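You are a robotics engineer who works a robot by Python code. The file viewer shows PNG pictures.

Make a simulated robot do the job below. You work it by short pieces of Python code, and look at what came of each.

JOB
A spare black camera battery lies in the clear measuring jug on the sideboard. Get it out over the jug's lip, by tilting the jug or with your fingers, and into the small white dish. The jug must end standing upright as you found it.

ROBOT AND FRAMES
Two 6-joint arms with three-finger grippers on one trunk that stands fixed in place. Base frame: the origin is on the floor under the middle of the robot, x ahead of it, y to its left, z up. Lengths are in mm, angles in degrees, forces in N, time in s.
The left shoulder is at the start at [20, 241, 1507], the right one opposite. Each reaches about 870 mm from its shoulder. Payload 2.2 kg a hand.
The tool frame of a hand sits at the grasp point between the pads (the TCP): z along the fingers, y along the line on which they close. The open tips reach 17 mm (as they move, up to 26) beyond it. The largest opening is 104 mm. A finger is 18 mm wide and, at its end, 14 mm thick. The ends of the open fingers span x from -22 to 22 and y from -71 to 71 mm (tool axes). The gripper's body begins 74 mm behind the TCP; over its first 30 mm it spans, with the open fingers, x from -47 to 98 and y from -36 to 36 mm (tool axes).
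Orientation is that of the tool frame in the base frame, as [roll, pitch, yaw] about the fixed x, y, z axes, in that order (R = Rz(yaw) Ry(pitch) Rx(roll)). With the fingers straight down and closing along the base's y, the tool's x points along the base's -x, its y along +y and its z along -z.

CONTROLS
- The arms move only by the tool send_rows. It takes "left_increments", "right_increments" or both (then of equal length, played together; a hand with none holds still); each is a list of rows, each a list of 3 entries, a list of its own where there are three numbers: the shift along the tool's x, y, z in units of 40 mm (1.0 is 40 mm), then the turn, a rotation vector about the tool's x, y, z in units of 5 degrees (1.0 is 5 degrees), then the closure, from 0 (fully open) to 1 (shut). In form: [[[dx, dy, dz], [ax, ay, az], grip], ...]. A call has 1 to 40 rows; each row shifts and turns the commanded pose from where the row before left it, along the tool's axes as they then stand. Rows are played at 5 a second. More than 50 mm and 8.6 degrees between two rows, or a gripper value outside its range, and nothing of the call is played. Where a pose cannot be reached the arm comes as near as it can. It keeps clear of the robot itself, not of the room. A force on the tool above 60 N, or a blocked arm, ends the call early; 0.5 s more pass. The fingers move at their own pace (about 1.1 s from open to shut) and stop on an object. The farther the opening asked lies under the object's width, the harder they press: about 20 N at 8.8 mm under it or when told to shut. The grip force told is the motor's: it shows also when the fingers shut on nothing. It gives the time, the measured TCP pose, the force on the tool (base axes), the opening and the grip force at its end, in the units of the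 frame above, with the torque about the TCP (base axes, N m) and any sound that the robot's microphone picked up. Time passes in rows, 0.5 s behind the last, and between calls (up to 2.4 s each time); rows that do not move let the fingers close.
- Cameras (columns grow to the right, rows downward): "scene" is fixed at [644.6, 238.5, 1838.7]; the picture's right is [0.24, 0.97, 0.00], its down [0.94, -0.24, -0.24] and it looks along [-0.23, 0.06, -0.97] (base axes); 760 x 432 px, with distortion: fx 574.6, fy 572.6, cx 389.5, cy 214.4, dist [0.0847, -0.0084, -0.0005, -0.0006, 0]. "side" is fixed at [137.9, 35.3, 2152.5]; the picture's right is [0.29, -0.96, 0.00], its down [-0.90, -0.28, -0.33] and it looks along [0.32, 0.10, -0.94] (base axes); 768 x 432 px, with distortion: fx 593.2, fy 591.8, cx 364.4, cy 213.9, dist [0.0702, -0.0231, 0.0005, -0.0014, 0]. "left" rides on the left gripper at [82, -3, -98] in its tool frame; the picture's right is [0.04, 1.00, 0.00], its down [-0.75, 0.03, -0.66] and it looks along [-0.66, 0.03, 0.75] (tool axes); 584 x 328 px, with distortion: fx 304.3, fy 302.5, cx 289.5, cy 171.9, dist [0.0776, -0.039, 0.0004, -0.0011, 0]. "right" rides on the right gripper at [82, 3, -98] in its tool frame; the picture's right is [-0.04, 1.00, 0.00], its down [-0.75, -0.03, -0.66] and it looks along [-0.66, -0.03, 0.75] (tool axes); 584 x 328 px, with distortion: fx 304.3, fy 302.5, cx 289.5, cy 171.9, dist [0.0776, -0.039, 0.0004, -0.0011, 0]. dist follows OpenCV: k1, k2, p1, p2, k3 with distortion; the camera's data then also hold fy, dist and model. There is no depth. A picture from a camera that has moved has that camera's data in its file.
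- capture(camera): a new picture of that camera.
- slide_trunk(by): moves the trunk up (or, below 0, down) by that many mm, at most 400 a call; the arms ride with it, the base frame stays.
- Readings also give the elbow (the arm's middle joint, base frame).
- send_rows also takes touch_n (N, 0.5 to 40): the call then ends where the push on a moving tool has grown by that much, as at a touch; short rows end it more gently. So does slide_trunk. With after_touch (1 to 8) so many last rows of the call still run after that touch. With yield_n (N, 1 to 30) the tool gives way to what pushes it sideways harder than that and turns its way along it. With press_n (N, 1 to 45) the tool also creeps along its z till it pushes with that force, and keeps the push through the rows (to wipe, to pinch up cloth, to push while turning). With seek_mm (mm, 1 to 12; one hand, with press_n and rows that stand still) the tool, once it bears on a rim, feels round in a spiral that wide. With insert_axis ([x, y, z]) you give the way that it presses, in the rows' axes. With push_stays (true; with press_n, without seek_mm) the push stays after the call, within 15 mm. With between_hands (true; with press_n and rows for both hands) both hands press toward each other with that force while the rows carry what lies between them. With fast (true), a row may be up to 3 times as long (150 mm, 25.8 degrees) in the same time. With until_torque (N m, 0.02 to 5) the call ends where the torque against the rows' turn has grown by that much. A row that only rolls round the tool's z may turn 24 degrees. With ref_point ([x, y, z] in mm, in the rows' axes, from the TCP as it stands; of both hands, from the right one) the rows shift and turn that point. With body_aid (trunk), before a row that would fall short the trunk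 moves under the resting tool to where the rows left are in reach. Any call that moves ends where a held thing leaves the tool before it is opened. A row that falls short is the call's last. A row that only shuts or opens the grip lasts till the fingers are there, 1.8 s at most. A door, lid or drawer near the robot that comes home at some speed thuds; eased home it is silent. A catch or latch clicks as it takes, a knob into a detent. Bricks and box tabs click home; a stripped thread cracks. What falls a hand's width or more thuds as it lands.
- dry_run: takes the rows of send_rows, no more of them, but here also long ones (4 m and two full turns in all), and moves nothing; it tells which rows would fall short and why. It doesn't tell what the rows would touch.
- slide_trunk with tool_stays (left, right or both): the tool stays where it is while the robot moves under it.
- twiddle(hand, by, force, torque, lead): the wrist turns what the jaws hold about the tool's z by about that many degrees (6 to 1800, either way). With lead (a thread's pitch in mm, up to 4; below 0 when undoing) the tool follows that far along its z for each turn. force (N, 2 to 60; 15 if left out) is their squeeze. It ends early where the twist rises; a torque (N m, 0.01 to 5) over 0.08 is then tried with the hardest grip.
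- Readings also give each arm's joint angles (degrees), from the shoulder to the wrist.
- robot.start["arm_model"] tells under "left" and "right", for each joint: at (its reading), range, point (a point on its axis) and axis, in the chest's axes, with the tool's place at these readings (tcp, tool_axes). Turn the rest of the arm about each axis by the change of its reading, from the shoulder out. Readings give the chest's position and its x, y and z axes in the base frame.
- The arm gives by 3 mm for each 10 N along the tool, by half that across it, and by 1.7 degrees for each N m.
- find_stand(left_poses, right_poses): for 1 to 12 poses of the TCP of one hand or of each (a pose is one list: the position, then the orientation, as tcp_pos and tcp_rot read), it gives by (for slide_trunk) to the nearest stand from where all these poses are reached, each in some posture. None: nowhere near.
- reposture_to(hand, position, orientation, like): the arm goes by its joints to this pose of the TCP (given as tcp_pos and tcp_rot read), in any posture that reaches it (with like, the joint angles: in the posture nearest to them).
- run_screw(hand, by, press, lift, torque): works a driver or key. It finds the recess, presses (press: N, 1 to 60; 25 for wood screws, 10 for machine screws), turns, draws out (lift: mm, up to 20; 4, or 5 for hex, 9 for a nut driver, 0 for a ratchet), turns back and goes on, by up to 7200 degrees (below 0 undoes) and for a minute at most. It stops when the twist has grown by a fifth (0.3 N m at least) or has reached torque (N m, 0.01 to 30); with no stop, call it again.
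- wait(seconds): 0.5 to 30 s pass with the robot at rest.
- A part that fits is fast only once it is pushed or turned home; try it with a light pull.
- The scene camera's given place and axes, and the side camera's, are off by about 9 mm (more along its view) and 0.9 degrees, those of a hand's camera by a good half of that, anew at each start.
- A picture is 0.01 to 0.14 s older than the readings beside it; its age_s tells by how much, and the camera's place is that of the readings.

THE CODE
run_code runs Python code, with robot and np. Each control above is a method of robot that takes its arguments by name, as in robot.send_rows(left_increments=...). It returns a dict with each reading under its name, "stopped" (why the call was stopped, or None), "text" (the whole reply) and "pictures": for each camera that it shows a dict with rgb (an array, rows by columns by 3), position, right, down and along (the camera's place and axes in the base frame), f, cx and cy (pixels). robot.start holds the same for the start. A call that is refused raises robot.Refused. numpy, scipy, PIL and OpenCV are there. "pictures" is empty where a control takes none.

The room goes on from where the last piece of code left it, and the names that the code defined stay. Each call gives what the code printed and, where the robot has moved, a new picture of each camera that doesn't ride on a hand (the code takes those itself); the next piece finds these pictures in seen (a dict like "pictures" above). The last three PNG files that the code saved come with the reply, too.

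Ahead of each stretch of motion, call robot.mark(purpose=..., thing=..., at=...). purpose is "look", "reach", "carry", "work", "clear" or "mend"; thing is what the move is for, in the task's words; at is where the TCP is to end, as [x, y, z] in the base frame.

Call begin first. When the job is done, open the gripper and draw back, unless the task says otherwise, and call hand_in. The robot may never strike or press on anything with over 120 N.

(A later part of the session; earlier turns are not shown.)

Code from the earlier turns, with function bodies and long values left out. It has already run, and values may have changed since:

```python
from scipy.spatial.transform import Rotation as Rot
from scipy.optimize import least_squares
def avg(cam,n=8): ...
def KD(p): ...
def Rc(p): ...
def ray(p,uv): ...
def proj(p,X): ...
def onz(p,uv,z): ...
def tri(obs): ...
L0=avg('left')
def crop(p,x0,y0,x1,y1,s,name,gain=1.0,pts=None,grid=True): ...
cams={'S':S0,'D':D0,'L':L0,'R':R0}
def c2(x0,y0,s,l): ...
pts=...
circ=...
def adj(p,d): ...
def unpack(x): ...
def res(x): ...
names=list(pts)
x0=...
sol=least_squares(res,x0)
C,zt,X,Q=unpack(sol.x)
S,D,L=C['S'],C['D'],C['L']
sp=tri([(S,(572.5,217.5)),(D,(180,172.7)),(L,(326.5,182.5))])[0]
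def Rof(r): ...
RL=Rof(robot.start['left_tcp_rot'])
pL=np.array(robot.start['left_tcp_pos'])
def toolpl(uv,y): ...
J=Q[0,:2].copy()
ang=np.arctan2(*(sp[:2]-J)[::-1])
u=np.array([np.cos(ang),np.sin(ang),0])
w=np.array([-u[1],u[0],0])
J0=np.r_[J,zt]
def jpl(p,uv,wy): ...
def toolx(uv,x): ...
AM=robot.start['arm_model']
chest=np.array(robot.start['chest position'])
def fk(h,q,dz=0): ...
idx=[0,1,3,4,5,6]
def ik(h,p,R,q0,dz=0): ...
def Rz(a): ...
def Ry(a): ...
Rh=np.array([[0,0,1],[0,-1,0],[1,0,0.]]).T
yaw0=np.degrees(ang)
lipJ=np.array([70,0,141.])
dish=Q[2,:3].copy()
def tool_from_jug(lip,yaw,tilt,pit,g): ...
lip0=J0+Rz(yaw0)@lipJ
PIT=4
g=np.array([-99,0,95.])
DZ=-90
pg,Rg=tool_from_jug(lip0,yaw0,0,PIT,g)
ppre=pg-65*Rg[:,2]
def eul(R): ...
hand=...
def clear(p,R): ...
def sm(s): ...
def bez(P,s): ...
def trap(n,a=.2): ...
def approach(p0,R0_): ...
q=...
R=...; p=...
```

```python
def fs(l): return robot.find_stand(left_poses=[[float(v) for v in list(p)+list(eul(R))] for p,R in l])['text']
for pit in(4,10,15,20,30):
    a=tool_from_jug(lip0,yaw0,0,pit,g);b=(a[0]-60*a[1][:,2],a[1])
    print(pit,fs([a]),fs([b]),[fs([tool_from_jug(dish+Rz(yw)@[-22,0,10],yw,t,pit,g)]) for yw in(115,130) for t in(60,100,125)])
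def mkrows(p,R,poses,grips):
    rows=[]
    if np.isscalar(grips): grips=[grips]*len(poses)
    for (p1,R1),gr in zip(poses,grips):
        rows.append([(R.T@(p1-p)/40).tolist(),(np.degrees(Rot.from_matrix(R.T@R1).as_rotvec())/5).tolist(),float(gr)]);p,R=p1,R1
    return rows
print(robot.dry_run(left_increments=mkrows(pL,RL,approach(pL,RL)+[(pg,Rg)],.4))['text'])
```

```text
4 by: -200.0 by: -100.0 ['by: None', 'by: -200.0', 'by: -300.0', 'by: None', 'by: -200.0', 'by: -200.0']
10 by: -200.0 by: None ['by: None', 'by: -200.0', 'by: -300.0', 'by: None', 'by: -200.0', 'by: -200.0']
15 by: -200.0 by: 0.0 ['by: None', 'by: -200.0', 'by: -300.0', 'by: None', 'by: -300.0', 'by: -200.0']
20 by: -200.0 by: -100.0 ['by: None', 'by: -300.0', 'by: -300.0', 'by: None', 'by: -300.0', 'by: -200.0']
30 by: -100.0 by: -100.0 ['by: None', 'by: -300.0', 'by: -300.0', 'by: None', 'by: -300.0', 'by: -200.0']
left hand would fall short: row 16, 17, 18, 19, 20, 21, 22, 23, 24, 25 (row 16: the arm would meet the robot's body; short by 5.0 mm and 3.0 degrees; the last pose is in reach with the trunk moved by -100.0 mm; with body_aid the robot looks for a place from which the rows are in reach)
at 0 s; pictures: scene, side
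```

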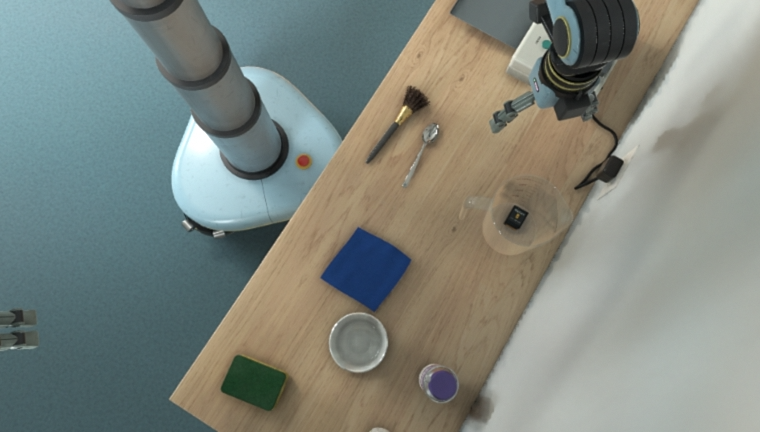

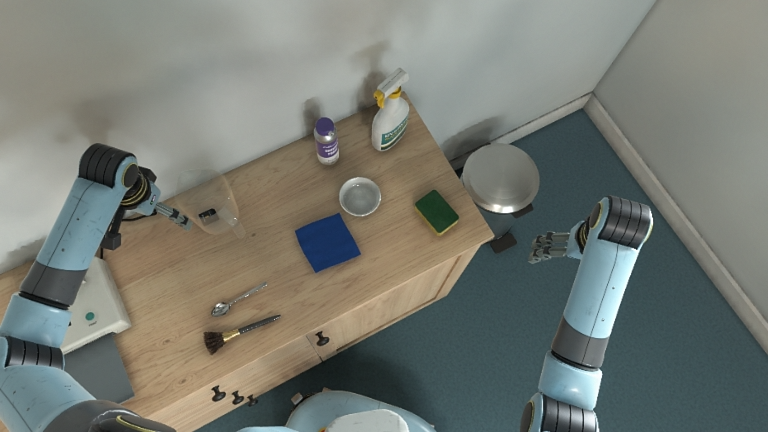

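```python
from scipy.interpolate import PchipInterpolator as PC
PIT=5;g=np.array([-99,0,96.])
pg,Rg=tool_from_jug(lip0,yaw0,0,PIT,g);ppre=pg-28*u+[0,0,22]
th=np.radians(np.arange(0,360,10))
jugP=np.array([[(50.5+9*z/142)*np.cos(a),(50.5+9*z/142)*np.sin(a),z] for a in th for z in np.linspace(0,142,15)]+[[70,0,141],[66,12,141],[66,-12,141],[60,22,141],[60,-22,141],[64,0,125]])
can=X[names.index('lid')]
def jclear(lip,yw,t):
    W=(jugP-lipJ)@(Rz(yw)@Ry(t)).T+lip
    cyl=lambda c,r,z:np.hypot(np.maximum(np.linalg.norm(W[:,:2]-c,axis=1)-r,0),np.maximum(W[:,2]-z,0)).min()
    return dict(tab=round(W[:,2].min()-zt),dish=round(cyl(dish[:2],50,dish[2])),can=round(cyl(can[:2],30,can[2])),spr=round(cyl([795,170],55,1090)),wall=round((789-W[:,:2]@[.713,.701]).min()))
def jug_from_tcp(p,yw,t): return p-Rz(yw)@Ry(t)@(g-lipJ)
def carry(YW,n=30,T=95):
    pe,_=tool_from_jug(dish+Rz(YW)@[-12,0,16],YW,T,PIT,g);out=[]
    for s in trap(n):
        p=bez([pg,pg+[0,-10,70],pe+[-70,110,5],pe],s);k=np.clip((s-.08)/.92,0,1)
        t=T*PC([0,.15,.6,1],[0,.06,.55,1])(k);yw=yaw0+(YW-yaw0)*k**1.5
        out.append((jug_from_tcp(p,yw,t),yw,float(t)))
    return out
def pour(YW,t): return (dish+Rz(YW)@[np.interp(t,[95,104],[-12,-22]),0,np.interp(t,[95,104],[16,8])],YW,t)
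def approach(p0,R0_,pe,n=20):
    rv=Rot.from_matrix(Rg@R0_.T).as_rotvec()
    return [(p0+(pe-p0)*s,Rot.from_rotvec(rv*s).as_matrix()@R0_) for s in trap(n)]
for DZ in(-90,-140,-190):
  for YW in(105,120):
    up=np.array([0,0,-DZ])
    a=approach(pL,RL,ppre+up,12)+[(pg+up,Rg)]
    js=carry(YW,14)+[pour(YW,t) for t in(100,105,110,115,120,125,130)]
    b=[tool_from_jug(l+up,y,t,PIT,g) for l,y,t in js]
    print(DZ,YW,robot.dry_run(left_increments=mkrows(pL,RL,a+b,.4))['text'])
    if DZ==-140 and YW==120:
        q=np.array(AM['left']['at'])
        for i,(p,R) in enumerate(a+b):
            q,e=ik('left',p,R,q,0);print(i+1,(p-up).round(),q.round(),round(e,1),clear(p-up*(i>11),R),(round(js[i-13][2]),js[i-13][0].round(),jclear(*js[i-13])) if i>12 else '')
```

```text
-90 105 left hand would fall short: row 19, 20, 21, 22, 23, 24, 25, 26, 27, 28, 29, 30, 31, 32, 33, 34 (row 19: the arm would meet the robot's body; short by 30.0 mm and 10.0 degrees; another posture of the arm reaches the last pose; with body_aid the robot looks for a place from which the rows are in reach)
-90 120 left hand would fall short: row 19, 20, 21, 22, 23, 24, 25, 26, 27, 28, 29, 30, 31, 32, 33, 34 (row 19: the arm would meet the robot's body; short by 29.0 mm and 10.0 degrees; another posture of the arm reaches the last pose; with body_aid the robot looks for a place from which the rows are in reach)
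-140 105 left hand would fall short: row 18, 19, 20, 21, 22, 23, 24, 25, 26, 27, 28, 29, 30, 31, 32, 33, 34 (row 18: the arm would meet the robot's body; short by 11.0 mm and 3.0 degrees; another posture of the arm reaches the last pose; with body_aid the robot looks for a place from which the rows are in reach)
-140 120 left hand would fall short: row 18, 19, 20, 21, 22, 23, 24, 25, 26, 27, 28, 29, 30, 31, 32, 33, 34 (row 18: the arm would meet the robot's body; short by 11.0 mm and 3.0 degrees; another posture of the arm reaches the last pose; with body_aid the robot looks for a place from which the rows are in reach)
1 [381. 522. 942.] [  4.  49.   0.  92.  47. -96.  -1.] 0.0 (107, 115, 245, 82) 
2 [384. 513. 941.] [   7.   43.    0.   92.   36. -103.   -7.] 0.0 (103, 108, 236, 85) 
3 [389. 499. 939.] [  11.   34.    0.   93.   16. -111.  -21.] 0.0 (98, 101, 224, 86) 
4 [395. 485. 938.] [  12.   25.    0.   93.   -4. -113.  -35.] 0.0 (95, 98, 215, 89) 
5 [400. 471. 936.] [  12.   17.    0.   92.  -23. -111.  -49.] 0.0 (93, 98, 209, 95) 
6 [406. 457. 935.] [  11.   10.    0.   91.  -39. -105.  -60.] 0.0 (93, 97, 206, 102) 
7 [411. 443. 933.] [  9.   4.   0.  89. -53. -97. -68.] 0.0 (94, 95, 206, 111) 
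8 [417. 428. 931.] [  6.  -1.   0.  87. -66. -89. -74.] 0.0 (94, 95, 210, 120) 
9 [422. 414. 930.] [  4.  -4.   0.  86. -77. -81. -78.] 0.0 (96, 96, 216, 131) 
10 [428. 400. 928.] [  0.  -6.   0.  84. -87. -72. -81.] 0.0 (98, 96, 222, 144) 
11 [431. 391. 927.] [ -2.  -6.   0.  83. -93. -68. -82.] 0.0 (100, 97, 218, 154) 
12 [433. 388. 927.] [ -2.  -6.   0.  83. -95. -66. -82.] 0.0 (101, 97, 218, 157) 
13 [444. 414. 905.] [  1.  -2.   0.  76. -93. -66. -78.] 0.0 (11, 0, 56, 131) 
14 [444. 413. 908.] [  1.  -3.   0.  77. -93. -66. -79.] 0.0 (12, 0, 59, 131) (0, array([514., 567., 953.]), {'tab': 3, 'dish': 238, 'can': 213, 'spr': 341, 'wall': 24})
15 [446. 410. 918.] [  0.  -3.   0.  79. -92. -66. -81.] 0.0 (14, 0, 69, 132) (0, array([515., 564., 963.]), {'tab': 13, 'dish': 235, 'can': 210, 'spr': 338, 'wall': 26})
16 [451. 402. 934.] [  1.  -4.   0.  83. -89. -67. -86.] 0.0 (19, 0, 88, 132) (2, array([519., 558., 973.]), {'tab': 24, 'dish': 225, 'can': 203, 'spr': 330, 'wall': 27})
17 [462. 388. 952.] [  4.  -7.   0.  85. -85. -70. -93.] 0.0 (33, 0, 111, 131) (7, array([523., 550., 977.]), {'tab': 30, 'dish': 206, 'can': 191, 'spr': 318, 'wall': 29})
18 [477. 369. 968.] [   9.   -9.    0.   87.  -78.  -76. -101.] 0.0 (49, 14, 129, 129) (14, array([528., 536., 970.]), {'tab': 29, 'dish': 177, 'can': 172, 'spr': 295, 'wall': 34})
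19 [495. 347. 983.] [  15.  -11.    0.   86.  -70.  -86. -106.] 0.0 (70, 40, 142, 127) (24, array([533., 515., 954.]), {'tab': 25, 'dish': 140, 'can': 145, 'spr': 262, 'wall': 44})
20 [515. 321. 996.] [  24.  -11.    0.   83.  -60.  -96. -107.] 0.0 (95, 67, 153, 126) (36, array([537., 483., 934.]), {'tab': 22, 'dish': 97, 'can': 116, 'spr': 223, 'wall': 59})
21 [ 537.  293. 1007.] [  32.  -10.    0.   77.  -49. -106. -102.] 0.0 (126, 99, 164, 127) (47, array([543., 441., 914.]), {'tab': 24, 'dish': 58, 'can': 90, 'spr': 181, 'wall': 77})
22 [ 560.  264. 1017.] [  40.   -9.    0.   70.  -37. -111.  -93.] 0.0 (163, 138, 175, 130) (58, array([551., 392., 898.]), {'tab': 30, 'dish': 22, 'can': 67, 'spr': 139, 'wall': 95})
23 [ 584.  233. 1024.] [  46.   -8.    0.   62.  -24. -112.  -82.] 0.0 (204, 182, 184, 135) (68, array([564., 337., 885.]), {'tab': 41, 'dish': 7, 'can': 50, 'spr': 98, 'wall': 114})
24 [ 606.  202. 1029.] [  51.   -7.    0.   56.  -11. -110.  -71.] 0.0 (240, 228, 191, 140) (78, array([582., 277., 873.]), {'tab': 54, 'dish': 21, 'can': 40, 'spr': 65, 'wall': 132})
25 [ 625.  175. 1031.] [  53.   -6.    0.   54.   -1. -105.  -61.] 0.0 (248, 241, 195, 146) (88, array([603., 222., 864.]), {'tab': 55, 'dish': 22, 'can': 46, 'spr': 46, 'wall': 148})
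26 [ 636.  159. 1031.] [  52.   -6.    0.   53.    3. -102.  -56.] 0.0 (250, 247, 193, 148) (93, array([619., 190., 860.]), {'tab': 51, 'dish': 17, 'can': 59, 'spr': 37, 'wall': 156})
27 [ 639.  153. 1031.] [  52.   -6.    0.   54.    5. -100.  -55.] 0.0 (251, 249, 192, 149) (95, array([624., 180., 858.]), {'tab': 49, 'dish': 16, 'can': 64, 'spr': 35, 'wall': 159})
28 [ 634.  162. 1028.] [  49.   -3.    0.   60.   11. -100.  -55.] 0.0 (233, 231, 188, 146) (100, array([627., 175., 854.]), {'tab': 45, 'dish': 12, 'can': 63, 'spr': 35, 'wall': 159})
29 [ 629.  171. 1025.] [ 45.  -1.   0.  65.  17. -99. -55.] 0.0 (214, 212, 184, 139) (105, array([629., 171., 850.]), {'tab': 41, 'dish': 8, 'can': 62, 'spr': 35, 'wall': 158})
30 [ 621.  184. 1024.] [ 42.   3.   0.  70.  24. -98. -55.] 0.0 (192, 191, 183, 130) (110, array([629., 171., 850.]), {'tab': 41, 'dish': 8, 'can': 58, 'spr': 36, 'wall': 157})
31 [ 614.  197. 1022.] [ 38.   6.   0.  73.  31. -96. -55.] 0.0 (171, 170, 180, 122) (115, array([629., 171., 850.]), {'tab': 41, 'dish': 8, 'can': 55, 'spr': 37, 'wall': 155})
32 [ 606.  210. 1019.] [ 35.  10.   0.  76.  39. -93. -56.] 0.0 (151, 149, 176, 114) (120, array([629., 171., 850.]), {'tab': 41, 'dish': 8, 'can': 53, 'spr': 37, 'wall': 154})
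33 [ 599.  223. 1015.] [ 32.  13.   0.  77.  47. -89. -57.] 0.0 (127, 128, 172, 107) (125, array([629., 171., 850.]), {'tab': 41, 'dish': 8, 'can': 51, 'spr': 38, 'wall': 152})
34 [ 592.  235. 1009.] [ 29.  16.   0.  77.  54. -85. -59.] 0.0 (103, 103, 166, 100) (130, array([629., 171., 850.]), {'tab': 41, 'dish': 8, 'can': 49, 'spr': 40, 'wall': 151})
-190 105 left hand would fall short: row 18, 19, 20, 21, 22, 23, 24, 25, 26, 27, 28, 29, 30, 31, 32, 33, 34 (row 18: the arm would meet the robot's body; short by 23.0 mm and 6.0 degrees; another posture of the arm reaches the last pose; with body_aid the robot looks for a place from which the rows are in reach)
-190 120 left hand would fall short: row 18, 19, 20, 21, 22, 23, 24, 25, 26, 27, 28, 29, 30, 31, 32, 33, 34 (row 18: the arm would meet the robot's body; short by 23.0 mm and 7.0 degrees; another posture of the arm reaches the last pose; with body_aid the robot looks for a place from which the rows are in reach)
at 0 s; pictures: scene, side
```

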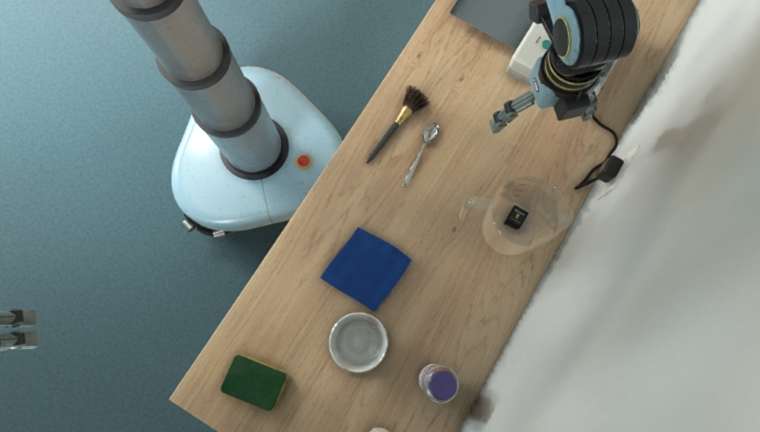

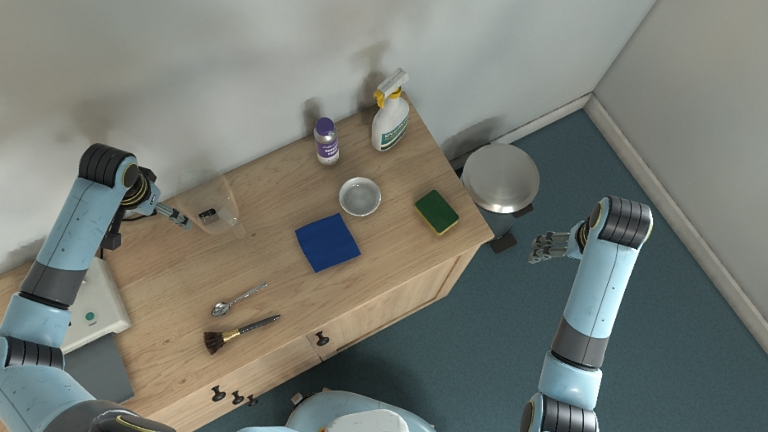

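```python
PIT=6
pg,Rg=tool_from_jug(lip0,yaw0,0,PIT,g);ppre=pg-28*u+[0,0,22]
def carry(YW,n=30,T=96,z0=0):
    pe,_=tool_from_jug(dish+Rz(YW)@[-8,0,18],YW,T,PIT,g);out=[]
    for s in trap(n):
        kk=[0,.12,.3,.5,.7,.85,1]
        t=T*PC(kk,[0,.02,.2,.47,.73,.885,1])(s);f=PC(kk,[0,0.01,.08,.28,.57,.79,1])(s)
        z=PC(kk,[pg[2]+z0,pg[2]+38+z0*.6,pg[2]+85,pg[2]+122,pe[2]+10,pe[2]+9,pe[2]])(s)
        p=np.r_[pg[:2]+(pe-pg)[:2]*f,z];yw=yaw0+(YW-yaw0)*PC(kk,[0,0.01,.14,.38,.65,.83,1])(s)
        out.append((jug_from_tcp(p,yw,t),float(yw),float(t)))
    return out
def pour(YW,t): return (dish+Rz(YW)@[np.interp(t,[96,104],[-8,-22]),0,np.interp(t,[96,104],[18,8])],YW,t)
for DZ in(-90,-120):
  for YW in(115,):
    up=np.array([0,0,-DZ])
    a=approach(pL,RL,ppre+up,12)+[(pg+up,Rg)]
    js=carry(YW,16)+[pour(YW,t) for t in(100,105,110,115,120,125,130,135)]
    b=[tool_from_jug(l+up,y,t,PIT,g) for l,y,t in js]
    print(DZ,YW,robot.dry_run(left_increments=mkrows(pL,RL,a+b,.4))['text'])
    if DZ==-120:
        q=np.array(AM['left']['at'])
        for i,(p,R) in enumerate(a+b):
            q,e=ik('left',p,R,q,0)
            if i>9: print(i+1,(p-up).round(),q.round(),round(e,1),clear(p-up*(i>11),R),(round(js[i-13][2]),js[i-13][0].round(),jclear(*js[i-13])) if i>12 else '')
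```

```text
-90 115 every row is in reach
-120 115 left hand would fall short: row 23, 24, 25 (row 23: joint 5 at its end (1 is at the shoulder); short by 15.0 mm and 5.0 degrees; another posture of the arm reaches the last pose; with body_aid the robot looks for a place from which the rows are in reach)
11 [431. 391. 928.] [ -1.  -6.   0.  80. -93. -68. -79.] 0.0 (83, 77, 200, 153) 
12 [433. 388. 927.] [ -1.  -6.   0.  79. -95. -66. -80.] 0.0 (83, 76, 199, 157) 
13 [444. 414. 905.] [  2.  -2.   0.  72. -93. -66. -75.] 0.0 (11, 0, 57, 130) 
14 [444. 414. 909.] [  2.  -2.   0.  73. -93. -66. -76.] 0.0 (11, 0, 61, 130) (0, array([514., 568., 954.]), {'tab': 4, 'dish': 238, 'can': 214, 'spr': 341, 'wall': 24})
15 [444. 413. 921.] [  1.  -3.   0.  76. -91. -66. -79.] 0.0 (11, 0, 74, 130) (0, array([514., 568., 965.]), {'tab': 15, 'dish': 238, 'can': 213, 'spr': 341, 'wall': 24})
16 [446. 411. 940.] [  0.  -3.   0.  81. -88. -66. -84.] 0.0 (14, 0, 94, 130) (2, array([515., 567., 980.]), {'tab': 31, 'dish': 236, 'can': 212, 'spr': 340, 'wall': 24})
17 [449. 407. 962.] [  1.  -4.   0.  88. -81. -68. -94.] 0.0 (23, 0, 123, 128) (6, array([515., 567., 988.]), {'tab': 41, 'dish': 228, 'can': 211, 'spr': 338, 'wall': 24})
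18 [456. 398. 982.] [   4.   -5.    0.   94.  -70.  -75. -104.] 0.0 (34, 7, 143, 125) (15, array([513., 563., 981.]), {'tab': 41, 'dish': 210, 'can': 203, 'spr': 327, 'wall': 27})
19 [465. 385. 999.] [   9.   -5.    0.   96.  -62.  -84. -111.] 0.0 (52, 23, 158, 123) (24, array([510., 552., 971.]), {'tab': 41, 'dish': 188, 'can': 187, 'spr': 308, 'wall': 35})
20 [ 480.  366. 1015.] [  16.   -5.    0.   95.  -54.  -96. -113.] 0.0 (78, 48, 173, 122) (35, array([510., 527., 956.]), {'tab': 42, 'dish': 156, 'can': 163, 'spr': 278, 'wall': 50})
21 [ 497.  342. 1027.] [  24.   -5.    0.   92.  -45. -106. -110.] 0.0 (96, 80, 184, 124) (45, array([512., 493., 939.]), {'tab': 44, 'dish': 122, 'can': 137, 'spr': 242, 'wall': 66})
22 [ 517.  315. 1036.] [  30.   -4.    0.   86.  -35. -113. -104.] 0.0 (121, 99, 193, 127) (55, array([518., 449., 923.]), {'tab': 49, 'dish': 86, 'can': 112, 'spr': 202, 'wall': 84})
23 [ 539.  285. 1042.] [  36.   -4.    0.   80.  -25. -115.  -94.] 6.3 (153, 130, 201, 130) (65, array([530., 397., 908.]), {'tab': 57, 'dish': 47, 'can': 87, 'spr': 159, 'wall': 103})
24 [ 561.  255. 1043.] [  41.   -3.    0.   74.  -14. -115.  -84.] 4.7 (186, 164, 205, 130) (74, array([546., 344., 893.]), {'tab': 64, 'dish': 30, 'can': 68, 'spr': 121, 'wall': 119})
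25 [ 583.  226. 1042.] [  44.   -3.    0.   68.   -5. -113.  -75.] 0.0 (220, 201, 207, 133) (82, array([566., 293., 882.]), {'tab': 72, 'dish': 38, 'can': 53, 'spr': 88, 'wall': 134})
26 [ 604.  197. 1041.] [  47.   -3.    0.   63.    2. -108.  -68.] 0.0 (229, 221, 204, 138) (88, array([588., 245., 873.]), {'tab': 64, 'dish': 33, 'can': 46, 'spr': 66, 'wall': 145})
27 [ 620.  175. 1037.] [  48.   -4.    0.   59.    6. -103.  -63.] 0.0 (239, 230, 199, 144) (93, array([606., 209., 866.]), {'tab': 57, 'dish': 24, 'can': 52, 'spr': 52, 'wall': 153})
28 [ 630.  162. 1034.] [  49.   -4.    0.   56.    7. -100.  -61.] 0.0 (244, 236, 195, 145) (95, array([618., 189., 862.]), {'tab': 53, 'dish': 19, 'can': 61, 'spr': 45, 'wall': 158})
29 [ 633.  158. 1033.] [ 50.  -4.   0.  55.   8. -99. -60.] 0.0 (246, 239, 194, 146) (96, array([621., 183., 860.]), {'tab': 51, 'dish': 18, 'can': 64, 'spr': 43, 'wall': 159})
30 [ 631.  163. 1030.] [ 47.  -3.   0.  58.  13. -98. -61.] 0.0 (233, 225, 190, 139) (100, array([624., 176., 855.]), {'tab': 46, 'dish': 13, 'can': 65, 'spr': 43, 'wall': 160})
31 [ 627.  170. 1025.] [ 45.  -0.   0.  62.  19. -97. -61.] 0.0 (215, 207, 184, 129) (105, array([627., 170., 850.]), {'tab': 41, 'dish': 8, 'can': 65, 'spr': 43, 'wall': 160})
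32 [ 621.  184. 1024.] [ 42.   3.   0.  66.  26. -96. -62.] 0.0 (194, 187, 183, 118) (110, array([627., 170., 850.]), {'tab': 41, 'dish': 8, 'can': 61, 'spr': 44, 'wall': 158})
33 [ 614.  198. 1022.] [ 39.   7.   0.  68.  34. -94. -62.] 0.0 (174, 166, 180, 107) (115, array([627., 170., 850.]), {'tab': 41, 'dish': 8, 'can': 57, 'spr': 44, 'wall': 156})
34 [ 608.  211. 1019.] [ 36.  10.   0.  70.  42. -91. -63.] 0.0 (153, 145, 176, 97) (120, array([627., 170., 850.]), {'tab': 41, 'dish': 8, 'can': 53, 'spr': 45, 'wall': 154})
35 [ 602.  224. 1015.] [ 34.  13.   0.  70.  49. -88. -65.] 0.0 (129, 123, 172, 87) (125, array([627., 170., 850.]), {'tab': 41, 'dish': 8, 'can': 51, 'spr': 46, 'wall': 152})
36 [ 596.  237. 1009.] [ 31.  16.   0.  69.  57. -85. -68.] 0.0 (105, 99, 166, 78) (130, array([627., 170., 850.]), {'tab': 41, 'dish': 8, 'can': 48, 'spr': 47, 'wall': 150})
37 [ 590.  249. 1002.] [ 30.  19.   0.  68.  65. -82. -72.] 0.0 (82, 75, 159, 69) (135, array([627., 170., 850.]), {'tab': 41, 'dish': 8, 'can': 46, 'spr': 48, 'wall': 148})
at 0 s; pictures: scene, side
```

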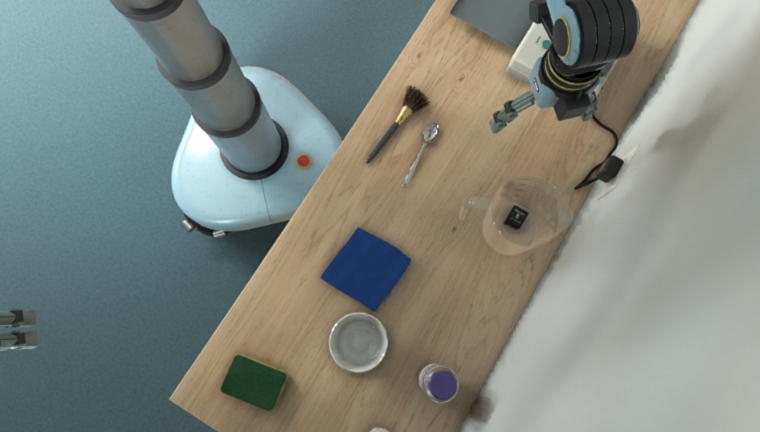

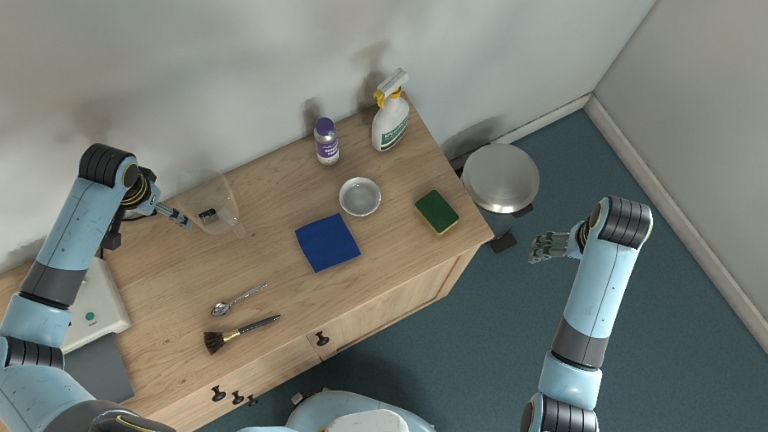

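```python
DZ=-90;YW=115
cmd=[pL.copy(),RL.copy()]
def go(poses,grips,**k):
    global last
    rows=mkrows(cmd[0],cmd[1],poses,grips)
    last=robot.send_rows(left_increments=rows,**k)
    if last['stopped'] is None: cmd[0],cmd[1]=poses[-1][0].copy(),poses[-1][1].copy()
    else: cmd[0],cmd[1]=meas()
    rep(poses[-1]); return last
def meas(): return np.array(last['left_tcp_pos'],float),Rof(last['left_tcp_rot'])
def rep(t=None):
    print({k:v for k,v in last.items() if k.startswith('left') or k in('stopped','time_s','chest position') or 'sound' in k})
    print([l for l in last['text'].split('\n') if not l.startswith(('left_','right_','time','chest','trunk'))])
    if t is not None:
        p,R=meas();print('err',p-t[0],np.degrees(Rot.from_matrix(R@t[1].T).as_rotvec()))
a=approach(pL,RL,ppre+[0,0,90],22)
print(np.min([clear(*x) for x in a],0))
robot.mark(purpose='reach',thing='handle of the clear measuring jug',at=pg.tolist())
go(a,np.linspace(0,.4,22))
L1=avg('left');crop(L1,0,0,584,328,2,'a.png',gain=1.5)
```

```text
[ 58  46 169  80]
{'stopped': None, 'time_s': 4.7, 'left_tcp_pos': [433.5, 386.9, 1016.7], 'left_tcp_rot': [-179.3, -84.1, 65.0], 'left_wrist_force': [-0.6, -0.3, -0.4], 'left_wrist_torque': [0.0, -0.01, -0.01], 'left_gripper_width': 61.8, 'left_finger_force': 0.1, 'left_joint angles': [0.6, -5.7, 0.0, 71.2, -97.2, -67.0, -72.9], 'left_elbow': [54.2, 205.9, 1166.7], "left joints allow a turn about the tool's z of": [100.0, -240.0], 'chest position': [0.2, -0.8, 1506.3]}
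["left joints allow a turn about the tool's z of: [100.0, -240.0]"]
err [ 0.96 -1.3  -0.21] [0.12 0.02 0.04]
at 5 s; pictures: scene, side, a.png
```

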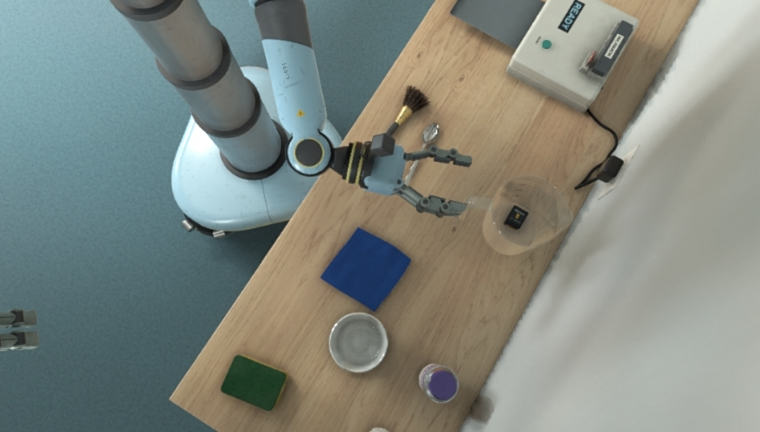

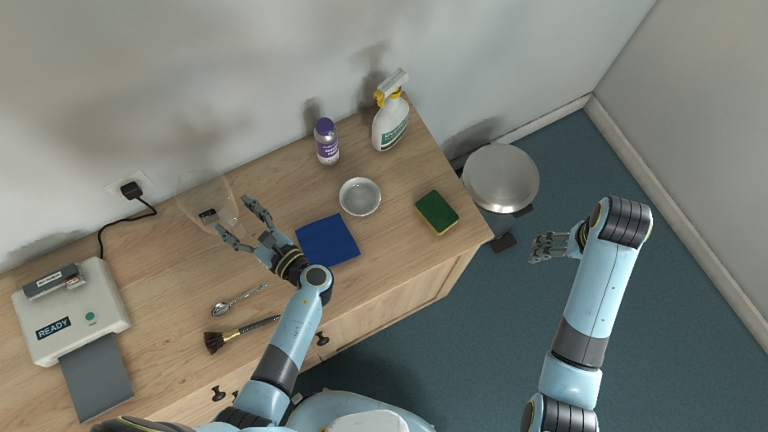

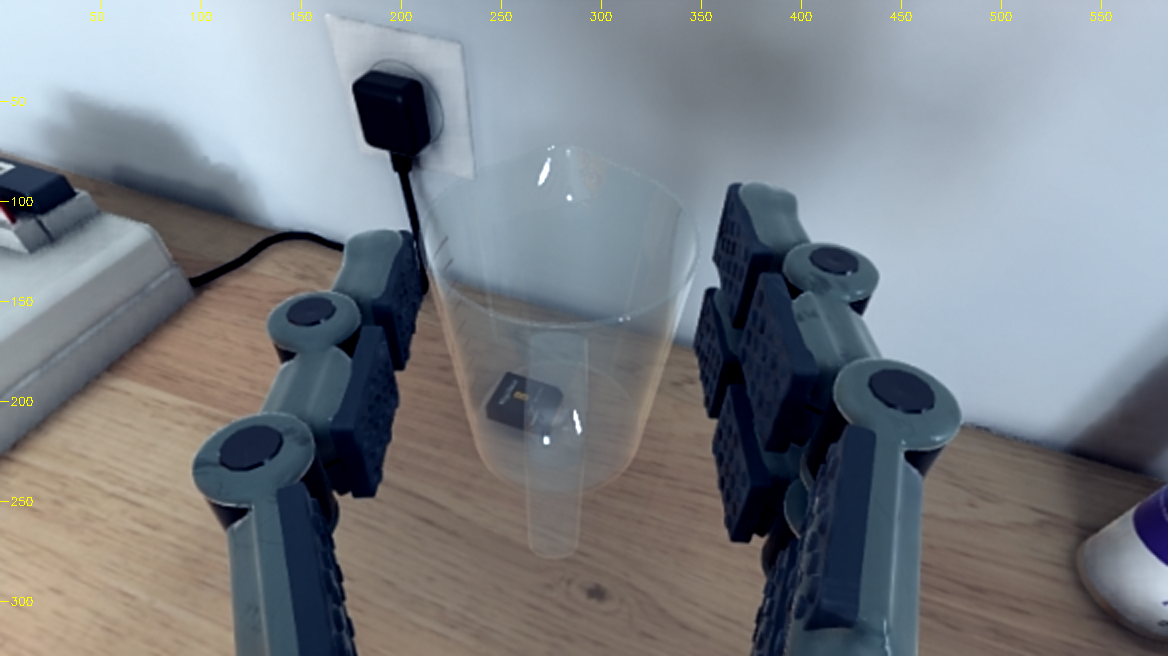

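```python
T1=meas();S1=avg('scene');D1=avg('side')
robot.mark(purpose='reach',thing='handle of the clear measuring jug',at=pg.tolist())
last=robot.slide_trunk(by=-90);cmd[0]=cmd[0]+[0,0,-90];rep(cmd)
T2=meas();L2=avg('left');S2=avg('scene');D2=avg('side')
crop(L1,195,60,365,310,5,'a.png',gain=3)
crop(L2,100,0,480,328,3,'b.png',gain=2.5)
crop(S2,350,130,590,270,6,'c.png',gain=2)
```

```text
{'stopped': None, 'time_s': 6.3, 'left_tcp_pos': [432.0, 386.8, 927.3], 'left_tcp_rot': [179.5, -84.2, 66.1], 'left_wrist_force': [0.5, -1.2, -1.3], 'left_wrist_torque': [0.04, 0.0, 0.02], 'left_gripper_width': 61.8, 'left_finger_force': 0.1, 'left_joint angles': [0.6, -5.7, 0.0, 71.8, -97.1, -66.9, -73.2], 'left_elbow': [53.3, 205.4, 1074.7], 'chest position': [1.8, 0.4, 1416.6]}
[]
err [-0.54 -1.4   0.39] [ 0.16 -0.13 -0.05]
at 6 s; pictures: scene, side, a.png, b.png, c.png
```

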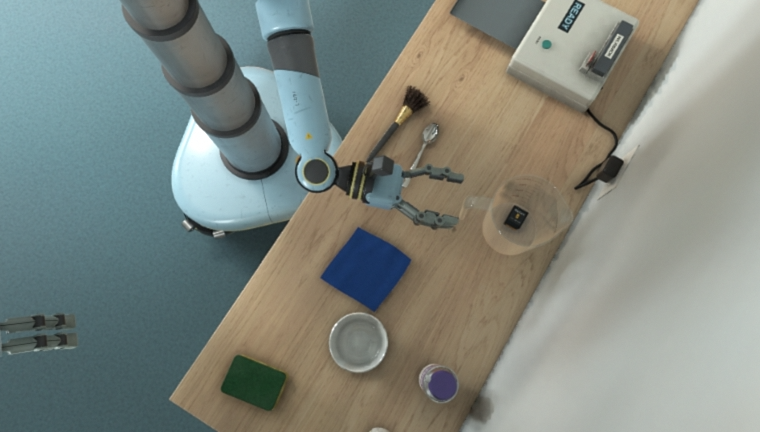

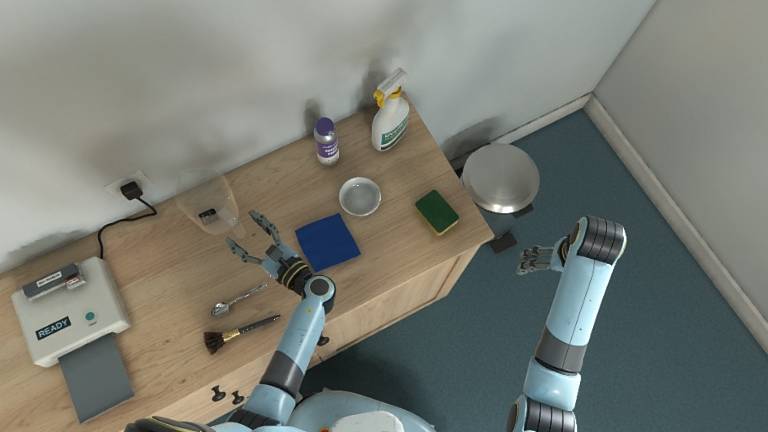

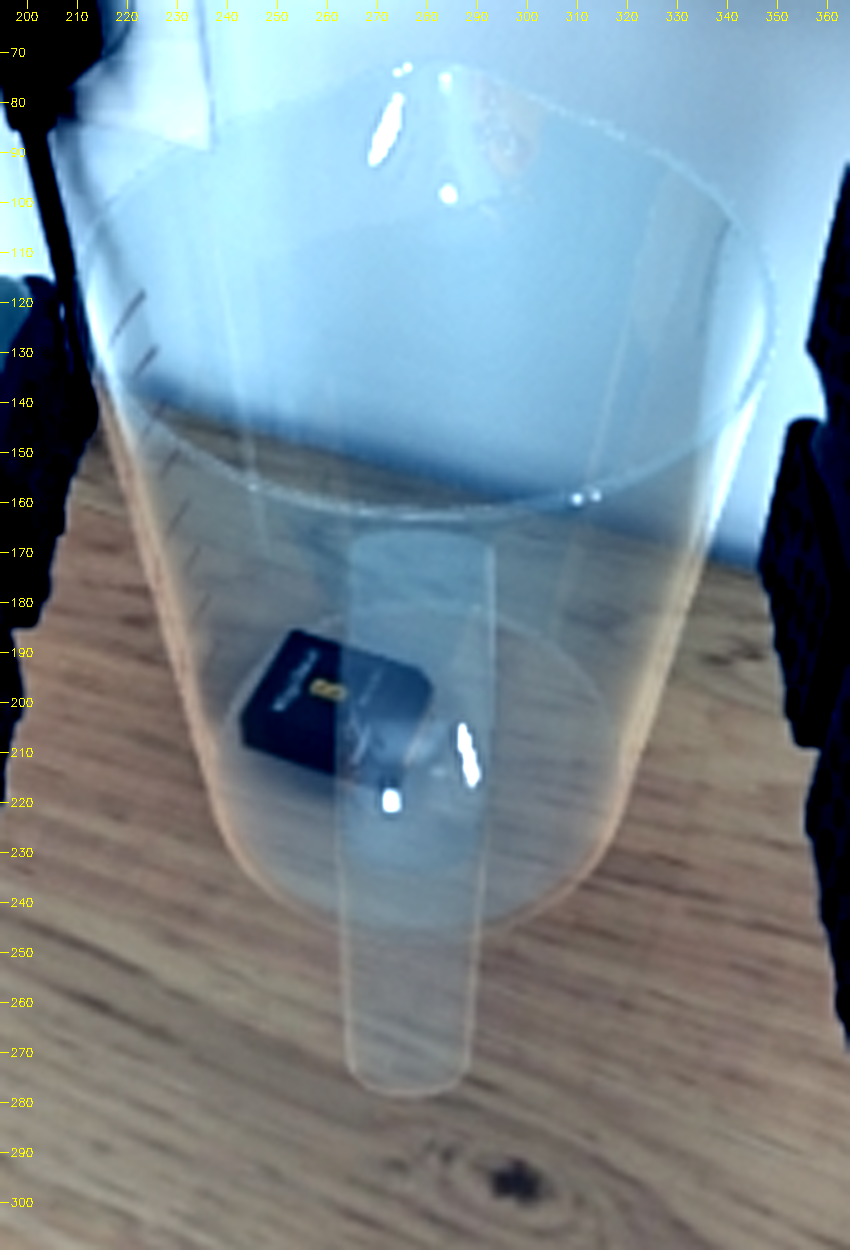

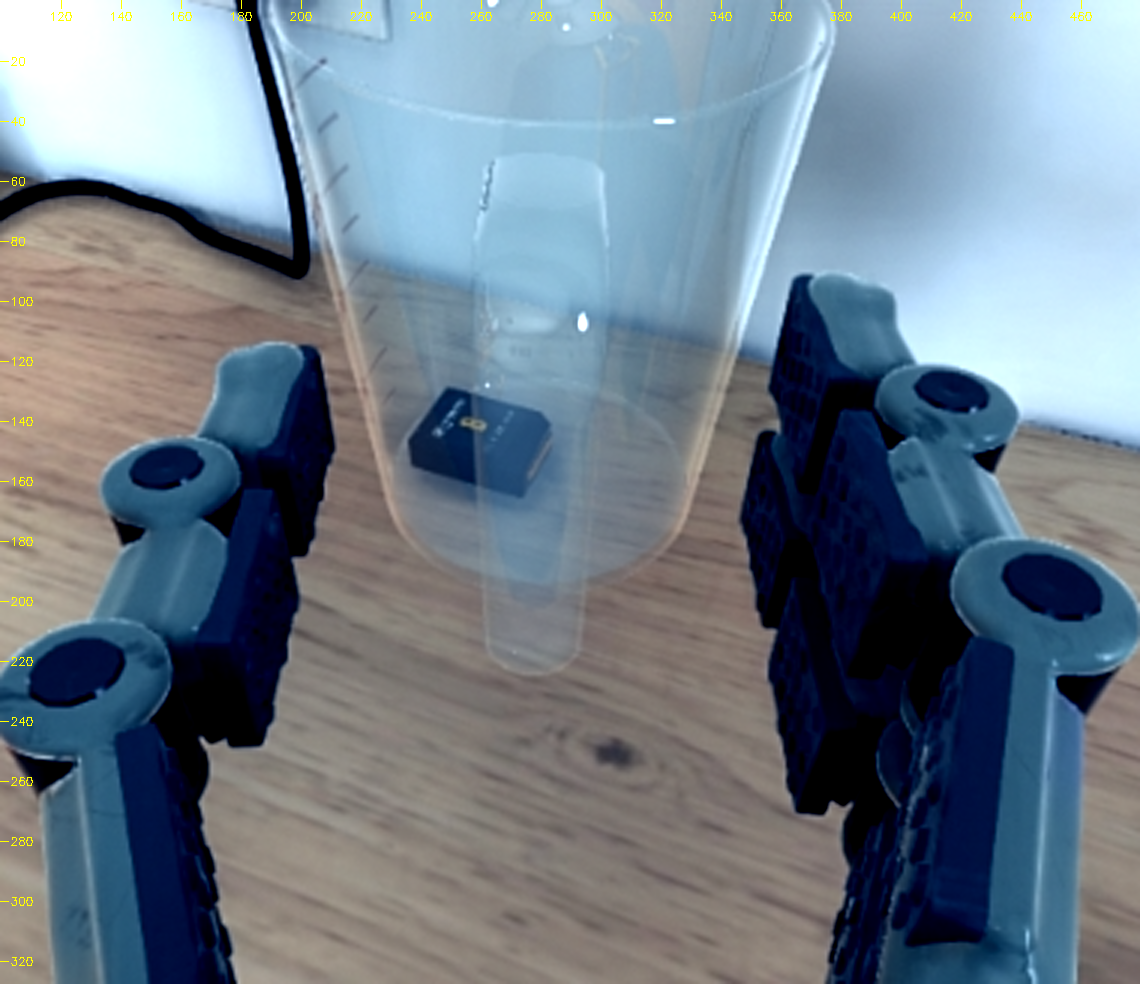

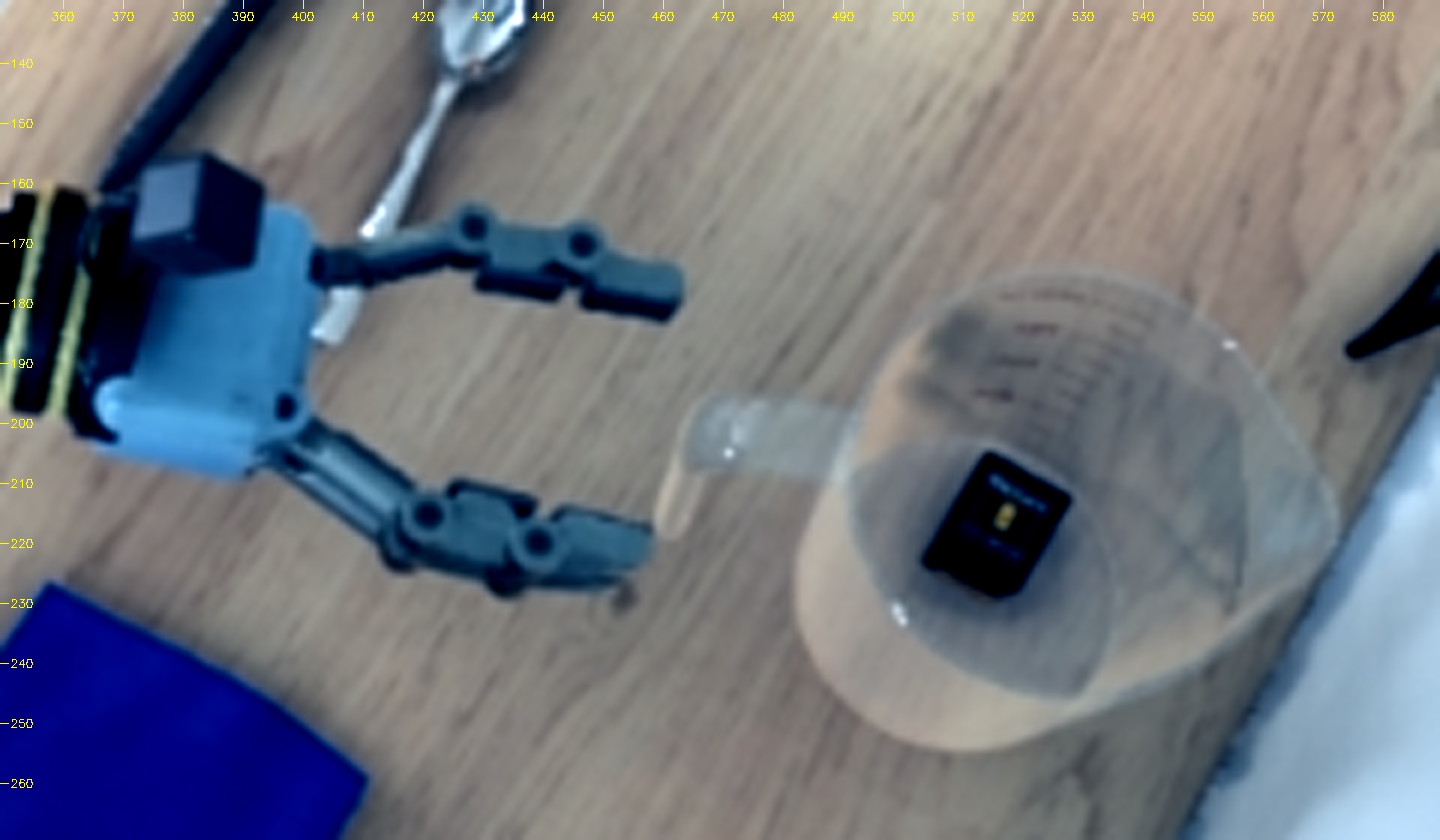

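```python
cams['1']=L1;cams['2']=L2
TR={'L':RL,'1':T1[1],'2':T2[1]}
def adjL(p,Rt,d): return adj(p,np.r_[Rt@d[:3],Rt@d[3:6]])
def unpack(x):
    C={c:adj(cams[c],x[6*i:6*i+6]) for i,c in enumerate('SDLR')}
    for c in TR: C[c]=adjL(cams[c],TR[c],x[12:18])
    return C,x[24],x[25:25+3*len(names)].reshape(-1,3),x[25+3*len(names):].reshape(-1,4)
a1=lambda l:c2(195,60,5,l);a2=lambda l:c2(100,0,3,l)
pts['knot'][0].update({'1':a1([(516,1183)])[0],'2':a2([(614,753)])[0]})
pts['bat'][0].update({'1':a1([(329,689)])[0],'2':a2([(474,424)])[0]})
pts['spout']=({'S':(572.5,217.5),'D':(180,172.7),'L':(326.5,182.5),'1':a1([(430,63)])[0]},None)
circ['rim']['1']=a1([(82,300),(130,410),(253,487),(420,516),(577,499),(720,425),(773,310),(735,210)])
circ['rim']['2']=a2([(275,25),(330,72),(430,108),(550,124),(664,121),(770,90),(830,40)])
circ['base']['1']=a1([(232,855),(290,905),(410,935),(530,912),(600,860)])
circ['base']['2']=a2([(405,540),(460,575),(540,588),(620,578),(675,545)])
names=list(pts)
x0=np.r_[np.zeros(24),zt,np.concatenate([tri([(cams[c],uv) for c,uv in pts[n][0].items()])[0] for n in names]),Q.ravel()]
sol=least_squares(res,x0,loss='soft_l1');C,zt,X,Q=unpack(sol.x);S,D,L=C['S'],C['D'],C['L'];dL=sol.x[12:18]
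print(sol.cost,sol.x[:24].reshape(4,6),zt);print(Q);print(dict(zip(names,X)));print(np.abs(sol.fun).max())
sp=X[names.index('spout')];J=Q[0,:2].copy();ang=np.arctan2(*(sp[:2]-J)[::-1]);print(np.degrees(ang),np.linalg.norm(sp[:2]-J))
u=np.array([np.cos(ang),np.sin(ang),0]);w=np.array([-u[1],u[0],0]);J0=np.r_[J,zt]
def jc(Xw): d=Xw-J0;return np.array([d@u,d@w,d[2]])
for A,B in[((408,1097),(532,675)),((348,1060),(487,648)),((470,1060),(581,648)),((350,542),(495,160)),((492,542),(602,165))]:
    t=tri([(C['1'],a1([A])[0]),(C['2'],a2([B])[0])]);print(jc(t[0]),t[1])
def jr(p,uv,r):
    o,d=ray(p,uv);t=(r-(o-J0)@u)/(d@u);return jc(o+d*t)
for B in[(474,280),(608,280),(476,420),(596,420),(483,600),(584,600)]: print(jr(C['2'],a2([B])[0],-95))
for uv in c2(150,40,6,[(160,385),(200,310),(250,220)]): print(jpl(L,uv,9))
for uv in c2(150,40,6,[(215,170),(150,275),(100,355),(73,430),(110,500),(170,545)]): print(jpl(L,uv,-8))
# pad corners in the tool frame
def toolx2(p,T,uv,x):
    o,d=ray(p,uv);o=T[1].T@(o-T[0]);d=T[1].T@d;return o+d*(x-o[0])/d[0]
print('pads',[toolx2(C['2'],T2,uv,9) for uv in a2([(318,348),(283,455)])],[toolx2(C['2'],T2,uv,22) for uv in a2([(793,277),(822,380)])])
print('pads S',[toolx2(S,T2,uv,-9) for uv in c2(350,130,6,[(672,322),(582,308)])],[toolx2(S,T2,uv,22) for uv in c2(350,130,6,[(653,524),(562,506)])])
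```

```text
42.160498535209 [[-0.58 -0.97  9.28  0.08 -0.81  0.51]
 [-0.09  0.28 12.3  -0.4   0.01  0.45]
 [-2.06  0.85  4.14 -1.13 -0.23 -0.24]
 [-0.47 -1.47  0.07 -0.25 -0.02  0.24]] 799.1238318800181
[[488.17 508.97 945.27  59.81]
 [488.37 509.13 801.84  51.18]
 [625.02 191.62 833.76  50.64]]
{'knot': array([465.45, 408.04, 798.77]), 'c1': array([420.96, 235.96, 802.71]), 'c2': array([504.08, 317.56, 802.68]), 'c3': array([580.16, 229.67, 805.36]), 'c4': array([496.73, 148.2 , 802.39]), 'tc': array([ 637.49, -144.43,  799.04]), 'bat': array([471.69, 525.54, 815.39]), 'sp1': array([648.54,  61.04, 829.96]), 'sp2': array([596.77, -14.3 , 829.88]), 'sp3': array([646.1 , -47.95, 831.02]), 'sp4': array([697.21,  25.61, 832.29]), 'brush': array([301.53, 280.22, 799.23]), 'spoon': array([363.78, 337.06, 794.32]), 'lid': array([716.66, 304.4 , 964.35]), 'spout': array([516.56, 573.77, 946.03])}
3.9512504954865126
66.3400964322762 70.7513711178722
[-95.63   2.3   25.95] [array([ 0.2, -0. ]), array([-0.2,  0. ])]
[-89.42  13.62  28.42] [array([ 0.3, -0. ]), array([-0.4,  0. ])]
[-90.49  -9.51  30.24] [array([0.3, 0. ]), array([-0.5, -0. ])]
[-57.25  11.88 138.04] [array([1.4, 0. ]), array([-2. , -0.1])]
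[-56.16  -8.88 137.28] [array([ 0., -0.]), array([-0.,  0.])]
[-95.    13.03 137.1 ]
[-95.    -7.88 137.79]
[-95.    13.59 108.2 ]
[-95.    -7.99 108.76]
[-95.    13.52  55.14]
[-95.    -8.95  55.42]
[-90.53 123.02]
[-90.42  98.19]
[-89.94  63.4 ]
[-102.32   18.06]
[-102.96   65.06]
[-103.39   95.25]
[-101.29  118.12]
[-92.   132.09]
[-81.7 137.7]
pads [array([  9.  , -32.73,  22.86]), array([  9.  , -32.29,  -2.67])] [array([22.  , 34.36, 24.08]), array([22.  , 32.56, -2.32])]
pads S [array([ -9.  , -32.31,  25.62]), array([ -9.  , -30.79,  -0.11])] [array([22.  , 33.91, 24.16]), array([22.  , 34.24, -0.84])]
at 6 s; pictures: none, as the robot has not moved
```

```python
yaw0=65.4;ang=np.radians(yaw0);u=np.array([np.cos(ang),np.sin(ang),0]);w=np.array([-u[1],u[0],0])
J=np.array([487.9,509.2]);J0=np.r_[J,zt];lipJ=np.array([71,0,146.]);lip0=J0+Rz(yaw0)@lipJ;dish=Q[2,:3].copy();can=X[names.index('lid')]
jugP=jugP*[1.015,1.015,146/142]
g=np.array([-104,0,98.]);pg,Rg=tool_from_jug(lip0,yaw0,0,PIT,g);print(pg)
p0=cmd[0].copy()
a=[(bez([p0,pg-14*u+[0,0,3],pg],s),Rg) for s in trap(6,.3)]
js=carry(YW,16)+[pour(YW,t) for t in(100,105,110,115,120,125,130,135)]
t=robot.dry_run(left_increments=mkrows(*cmd,a+[tool_from_jug(l,y,t,PIT,g) for l,y,t in js],.4))['text'];print(t)
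if 'every row' in t:
    robot.mark(purpose='reach',thing='handle of the clear measuring jug',at=pg.tolist())
    go(a+[(pg,Rg)]*5,[.4,.4,.44,.48,.53,.6,.68,.76,.84,1,1])
    T3=meas();L3=avg('left');S3=avg('scene')
    crop(L3,100,0,480,328,3,'a.png',gain=2);crop(S3,350,130,590,270,6,'b.png',gain=2)
```

```text
[444.61 414.64 897.12]
every row is in reach
{'stopped': None, 'time_s': 9.5, 'left_tcp_pos': [445.0, 413.2, 897.0], 'left_tcp_rot': [179.9, -84.1, 65.5], 'left_wrist_force': [-0.8, -0.5, 1.0], 'left_mean force': [0.02, -0.3, 0.58], 'left_wrist_torque': [-0.03, -0.05, 0.0], 'left_gripper_width': 19.6, 'left_finger_force': 19.7, 'left_joint angles': [5.0, -2.2, 0.0, 61.0, -96.6, -66.1, -66.1], 'left_elbow': [79.4, 230.0, 1078.1], "left joints allow a turn about the tool's z of": [100.0, -230.0], 'chest position': [1.9, 0.3, 1416.6]}
["left joints allow a turn about the tool's z of: [100.0, -230.0]"]
err [ 0.39 -1.44 -0.12] [ 0.09 -0.05  0.  ]
at 10 s; pictures: scene, side, a.png, b.png
```

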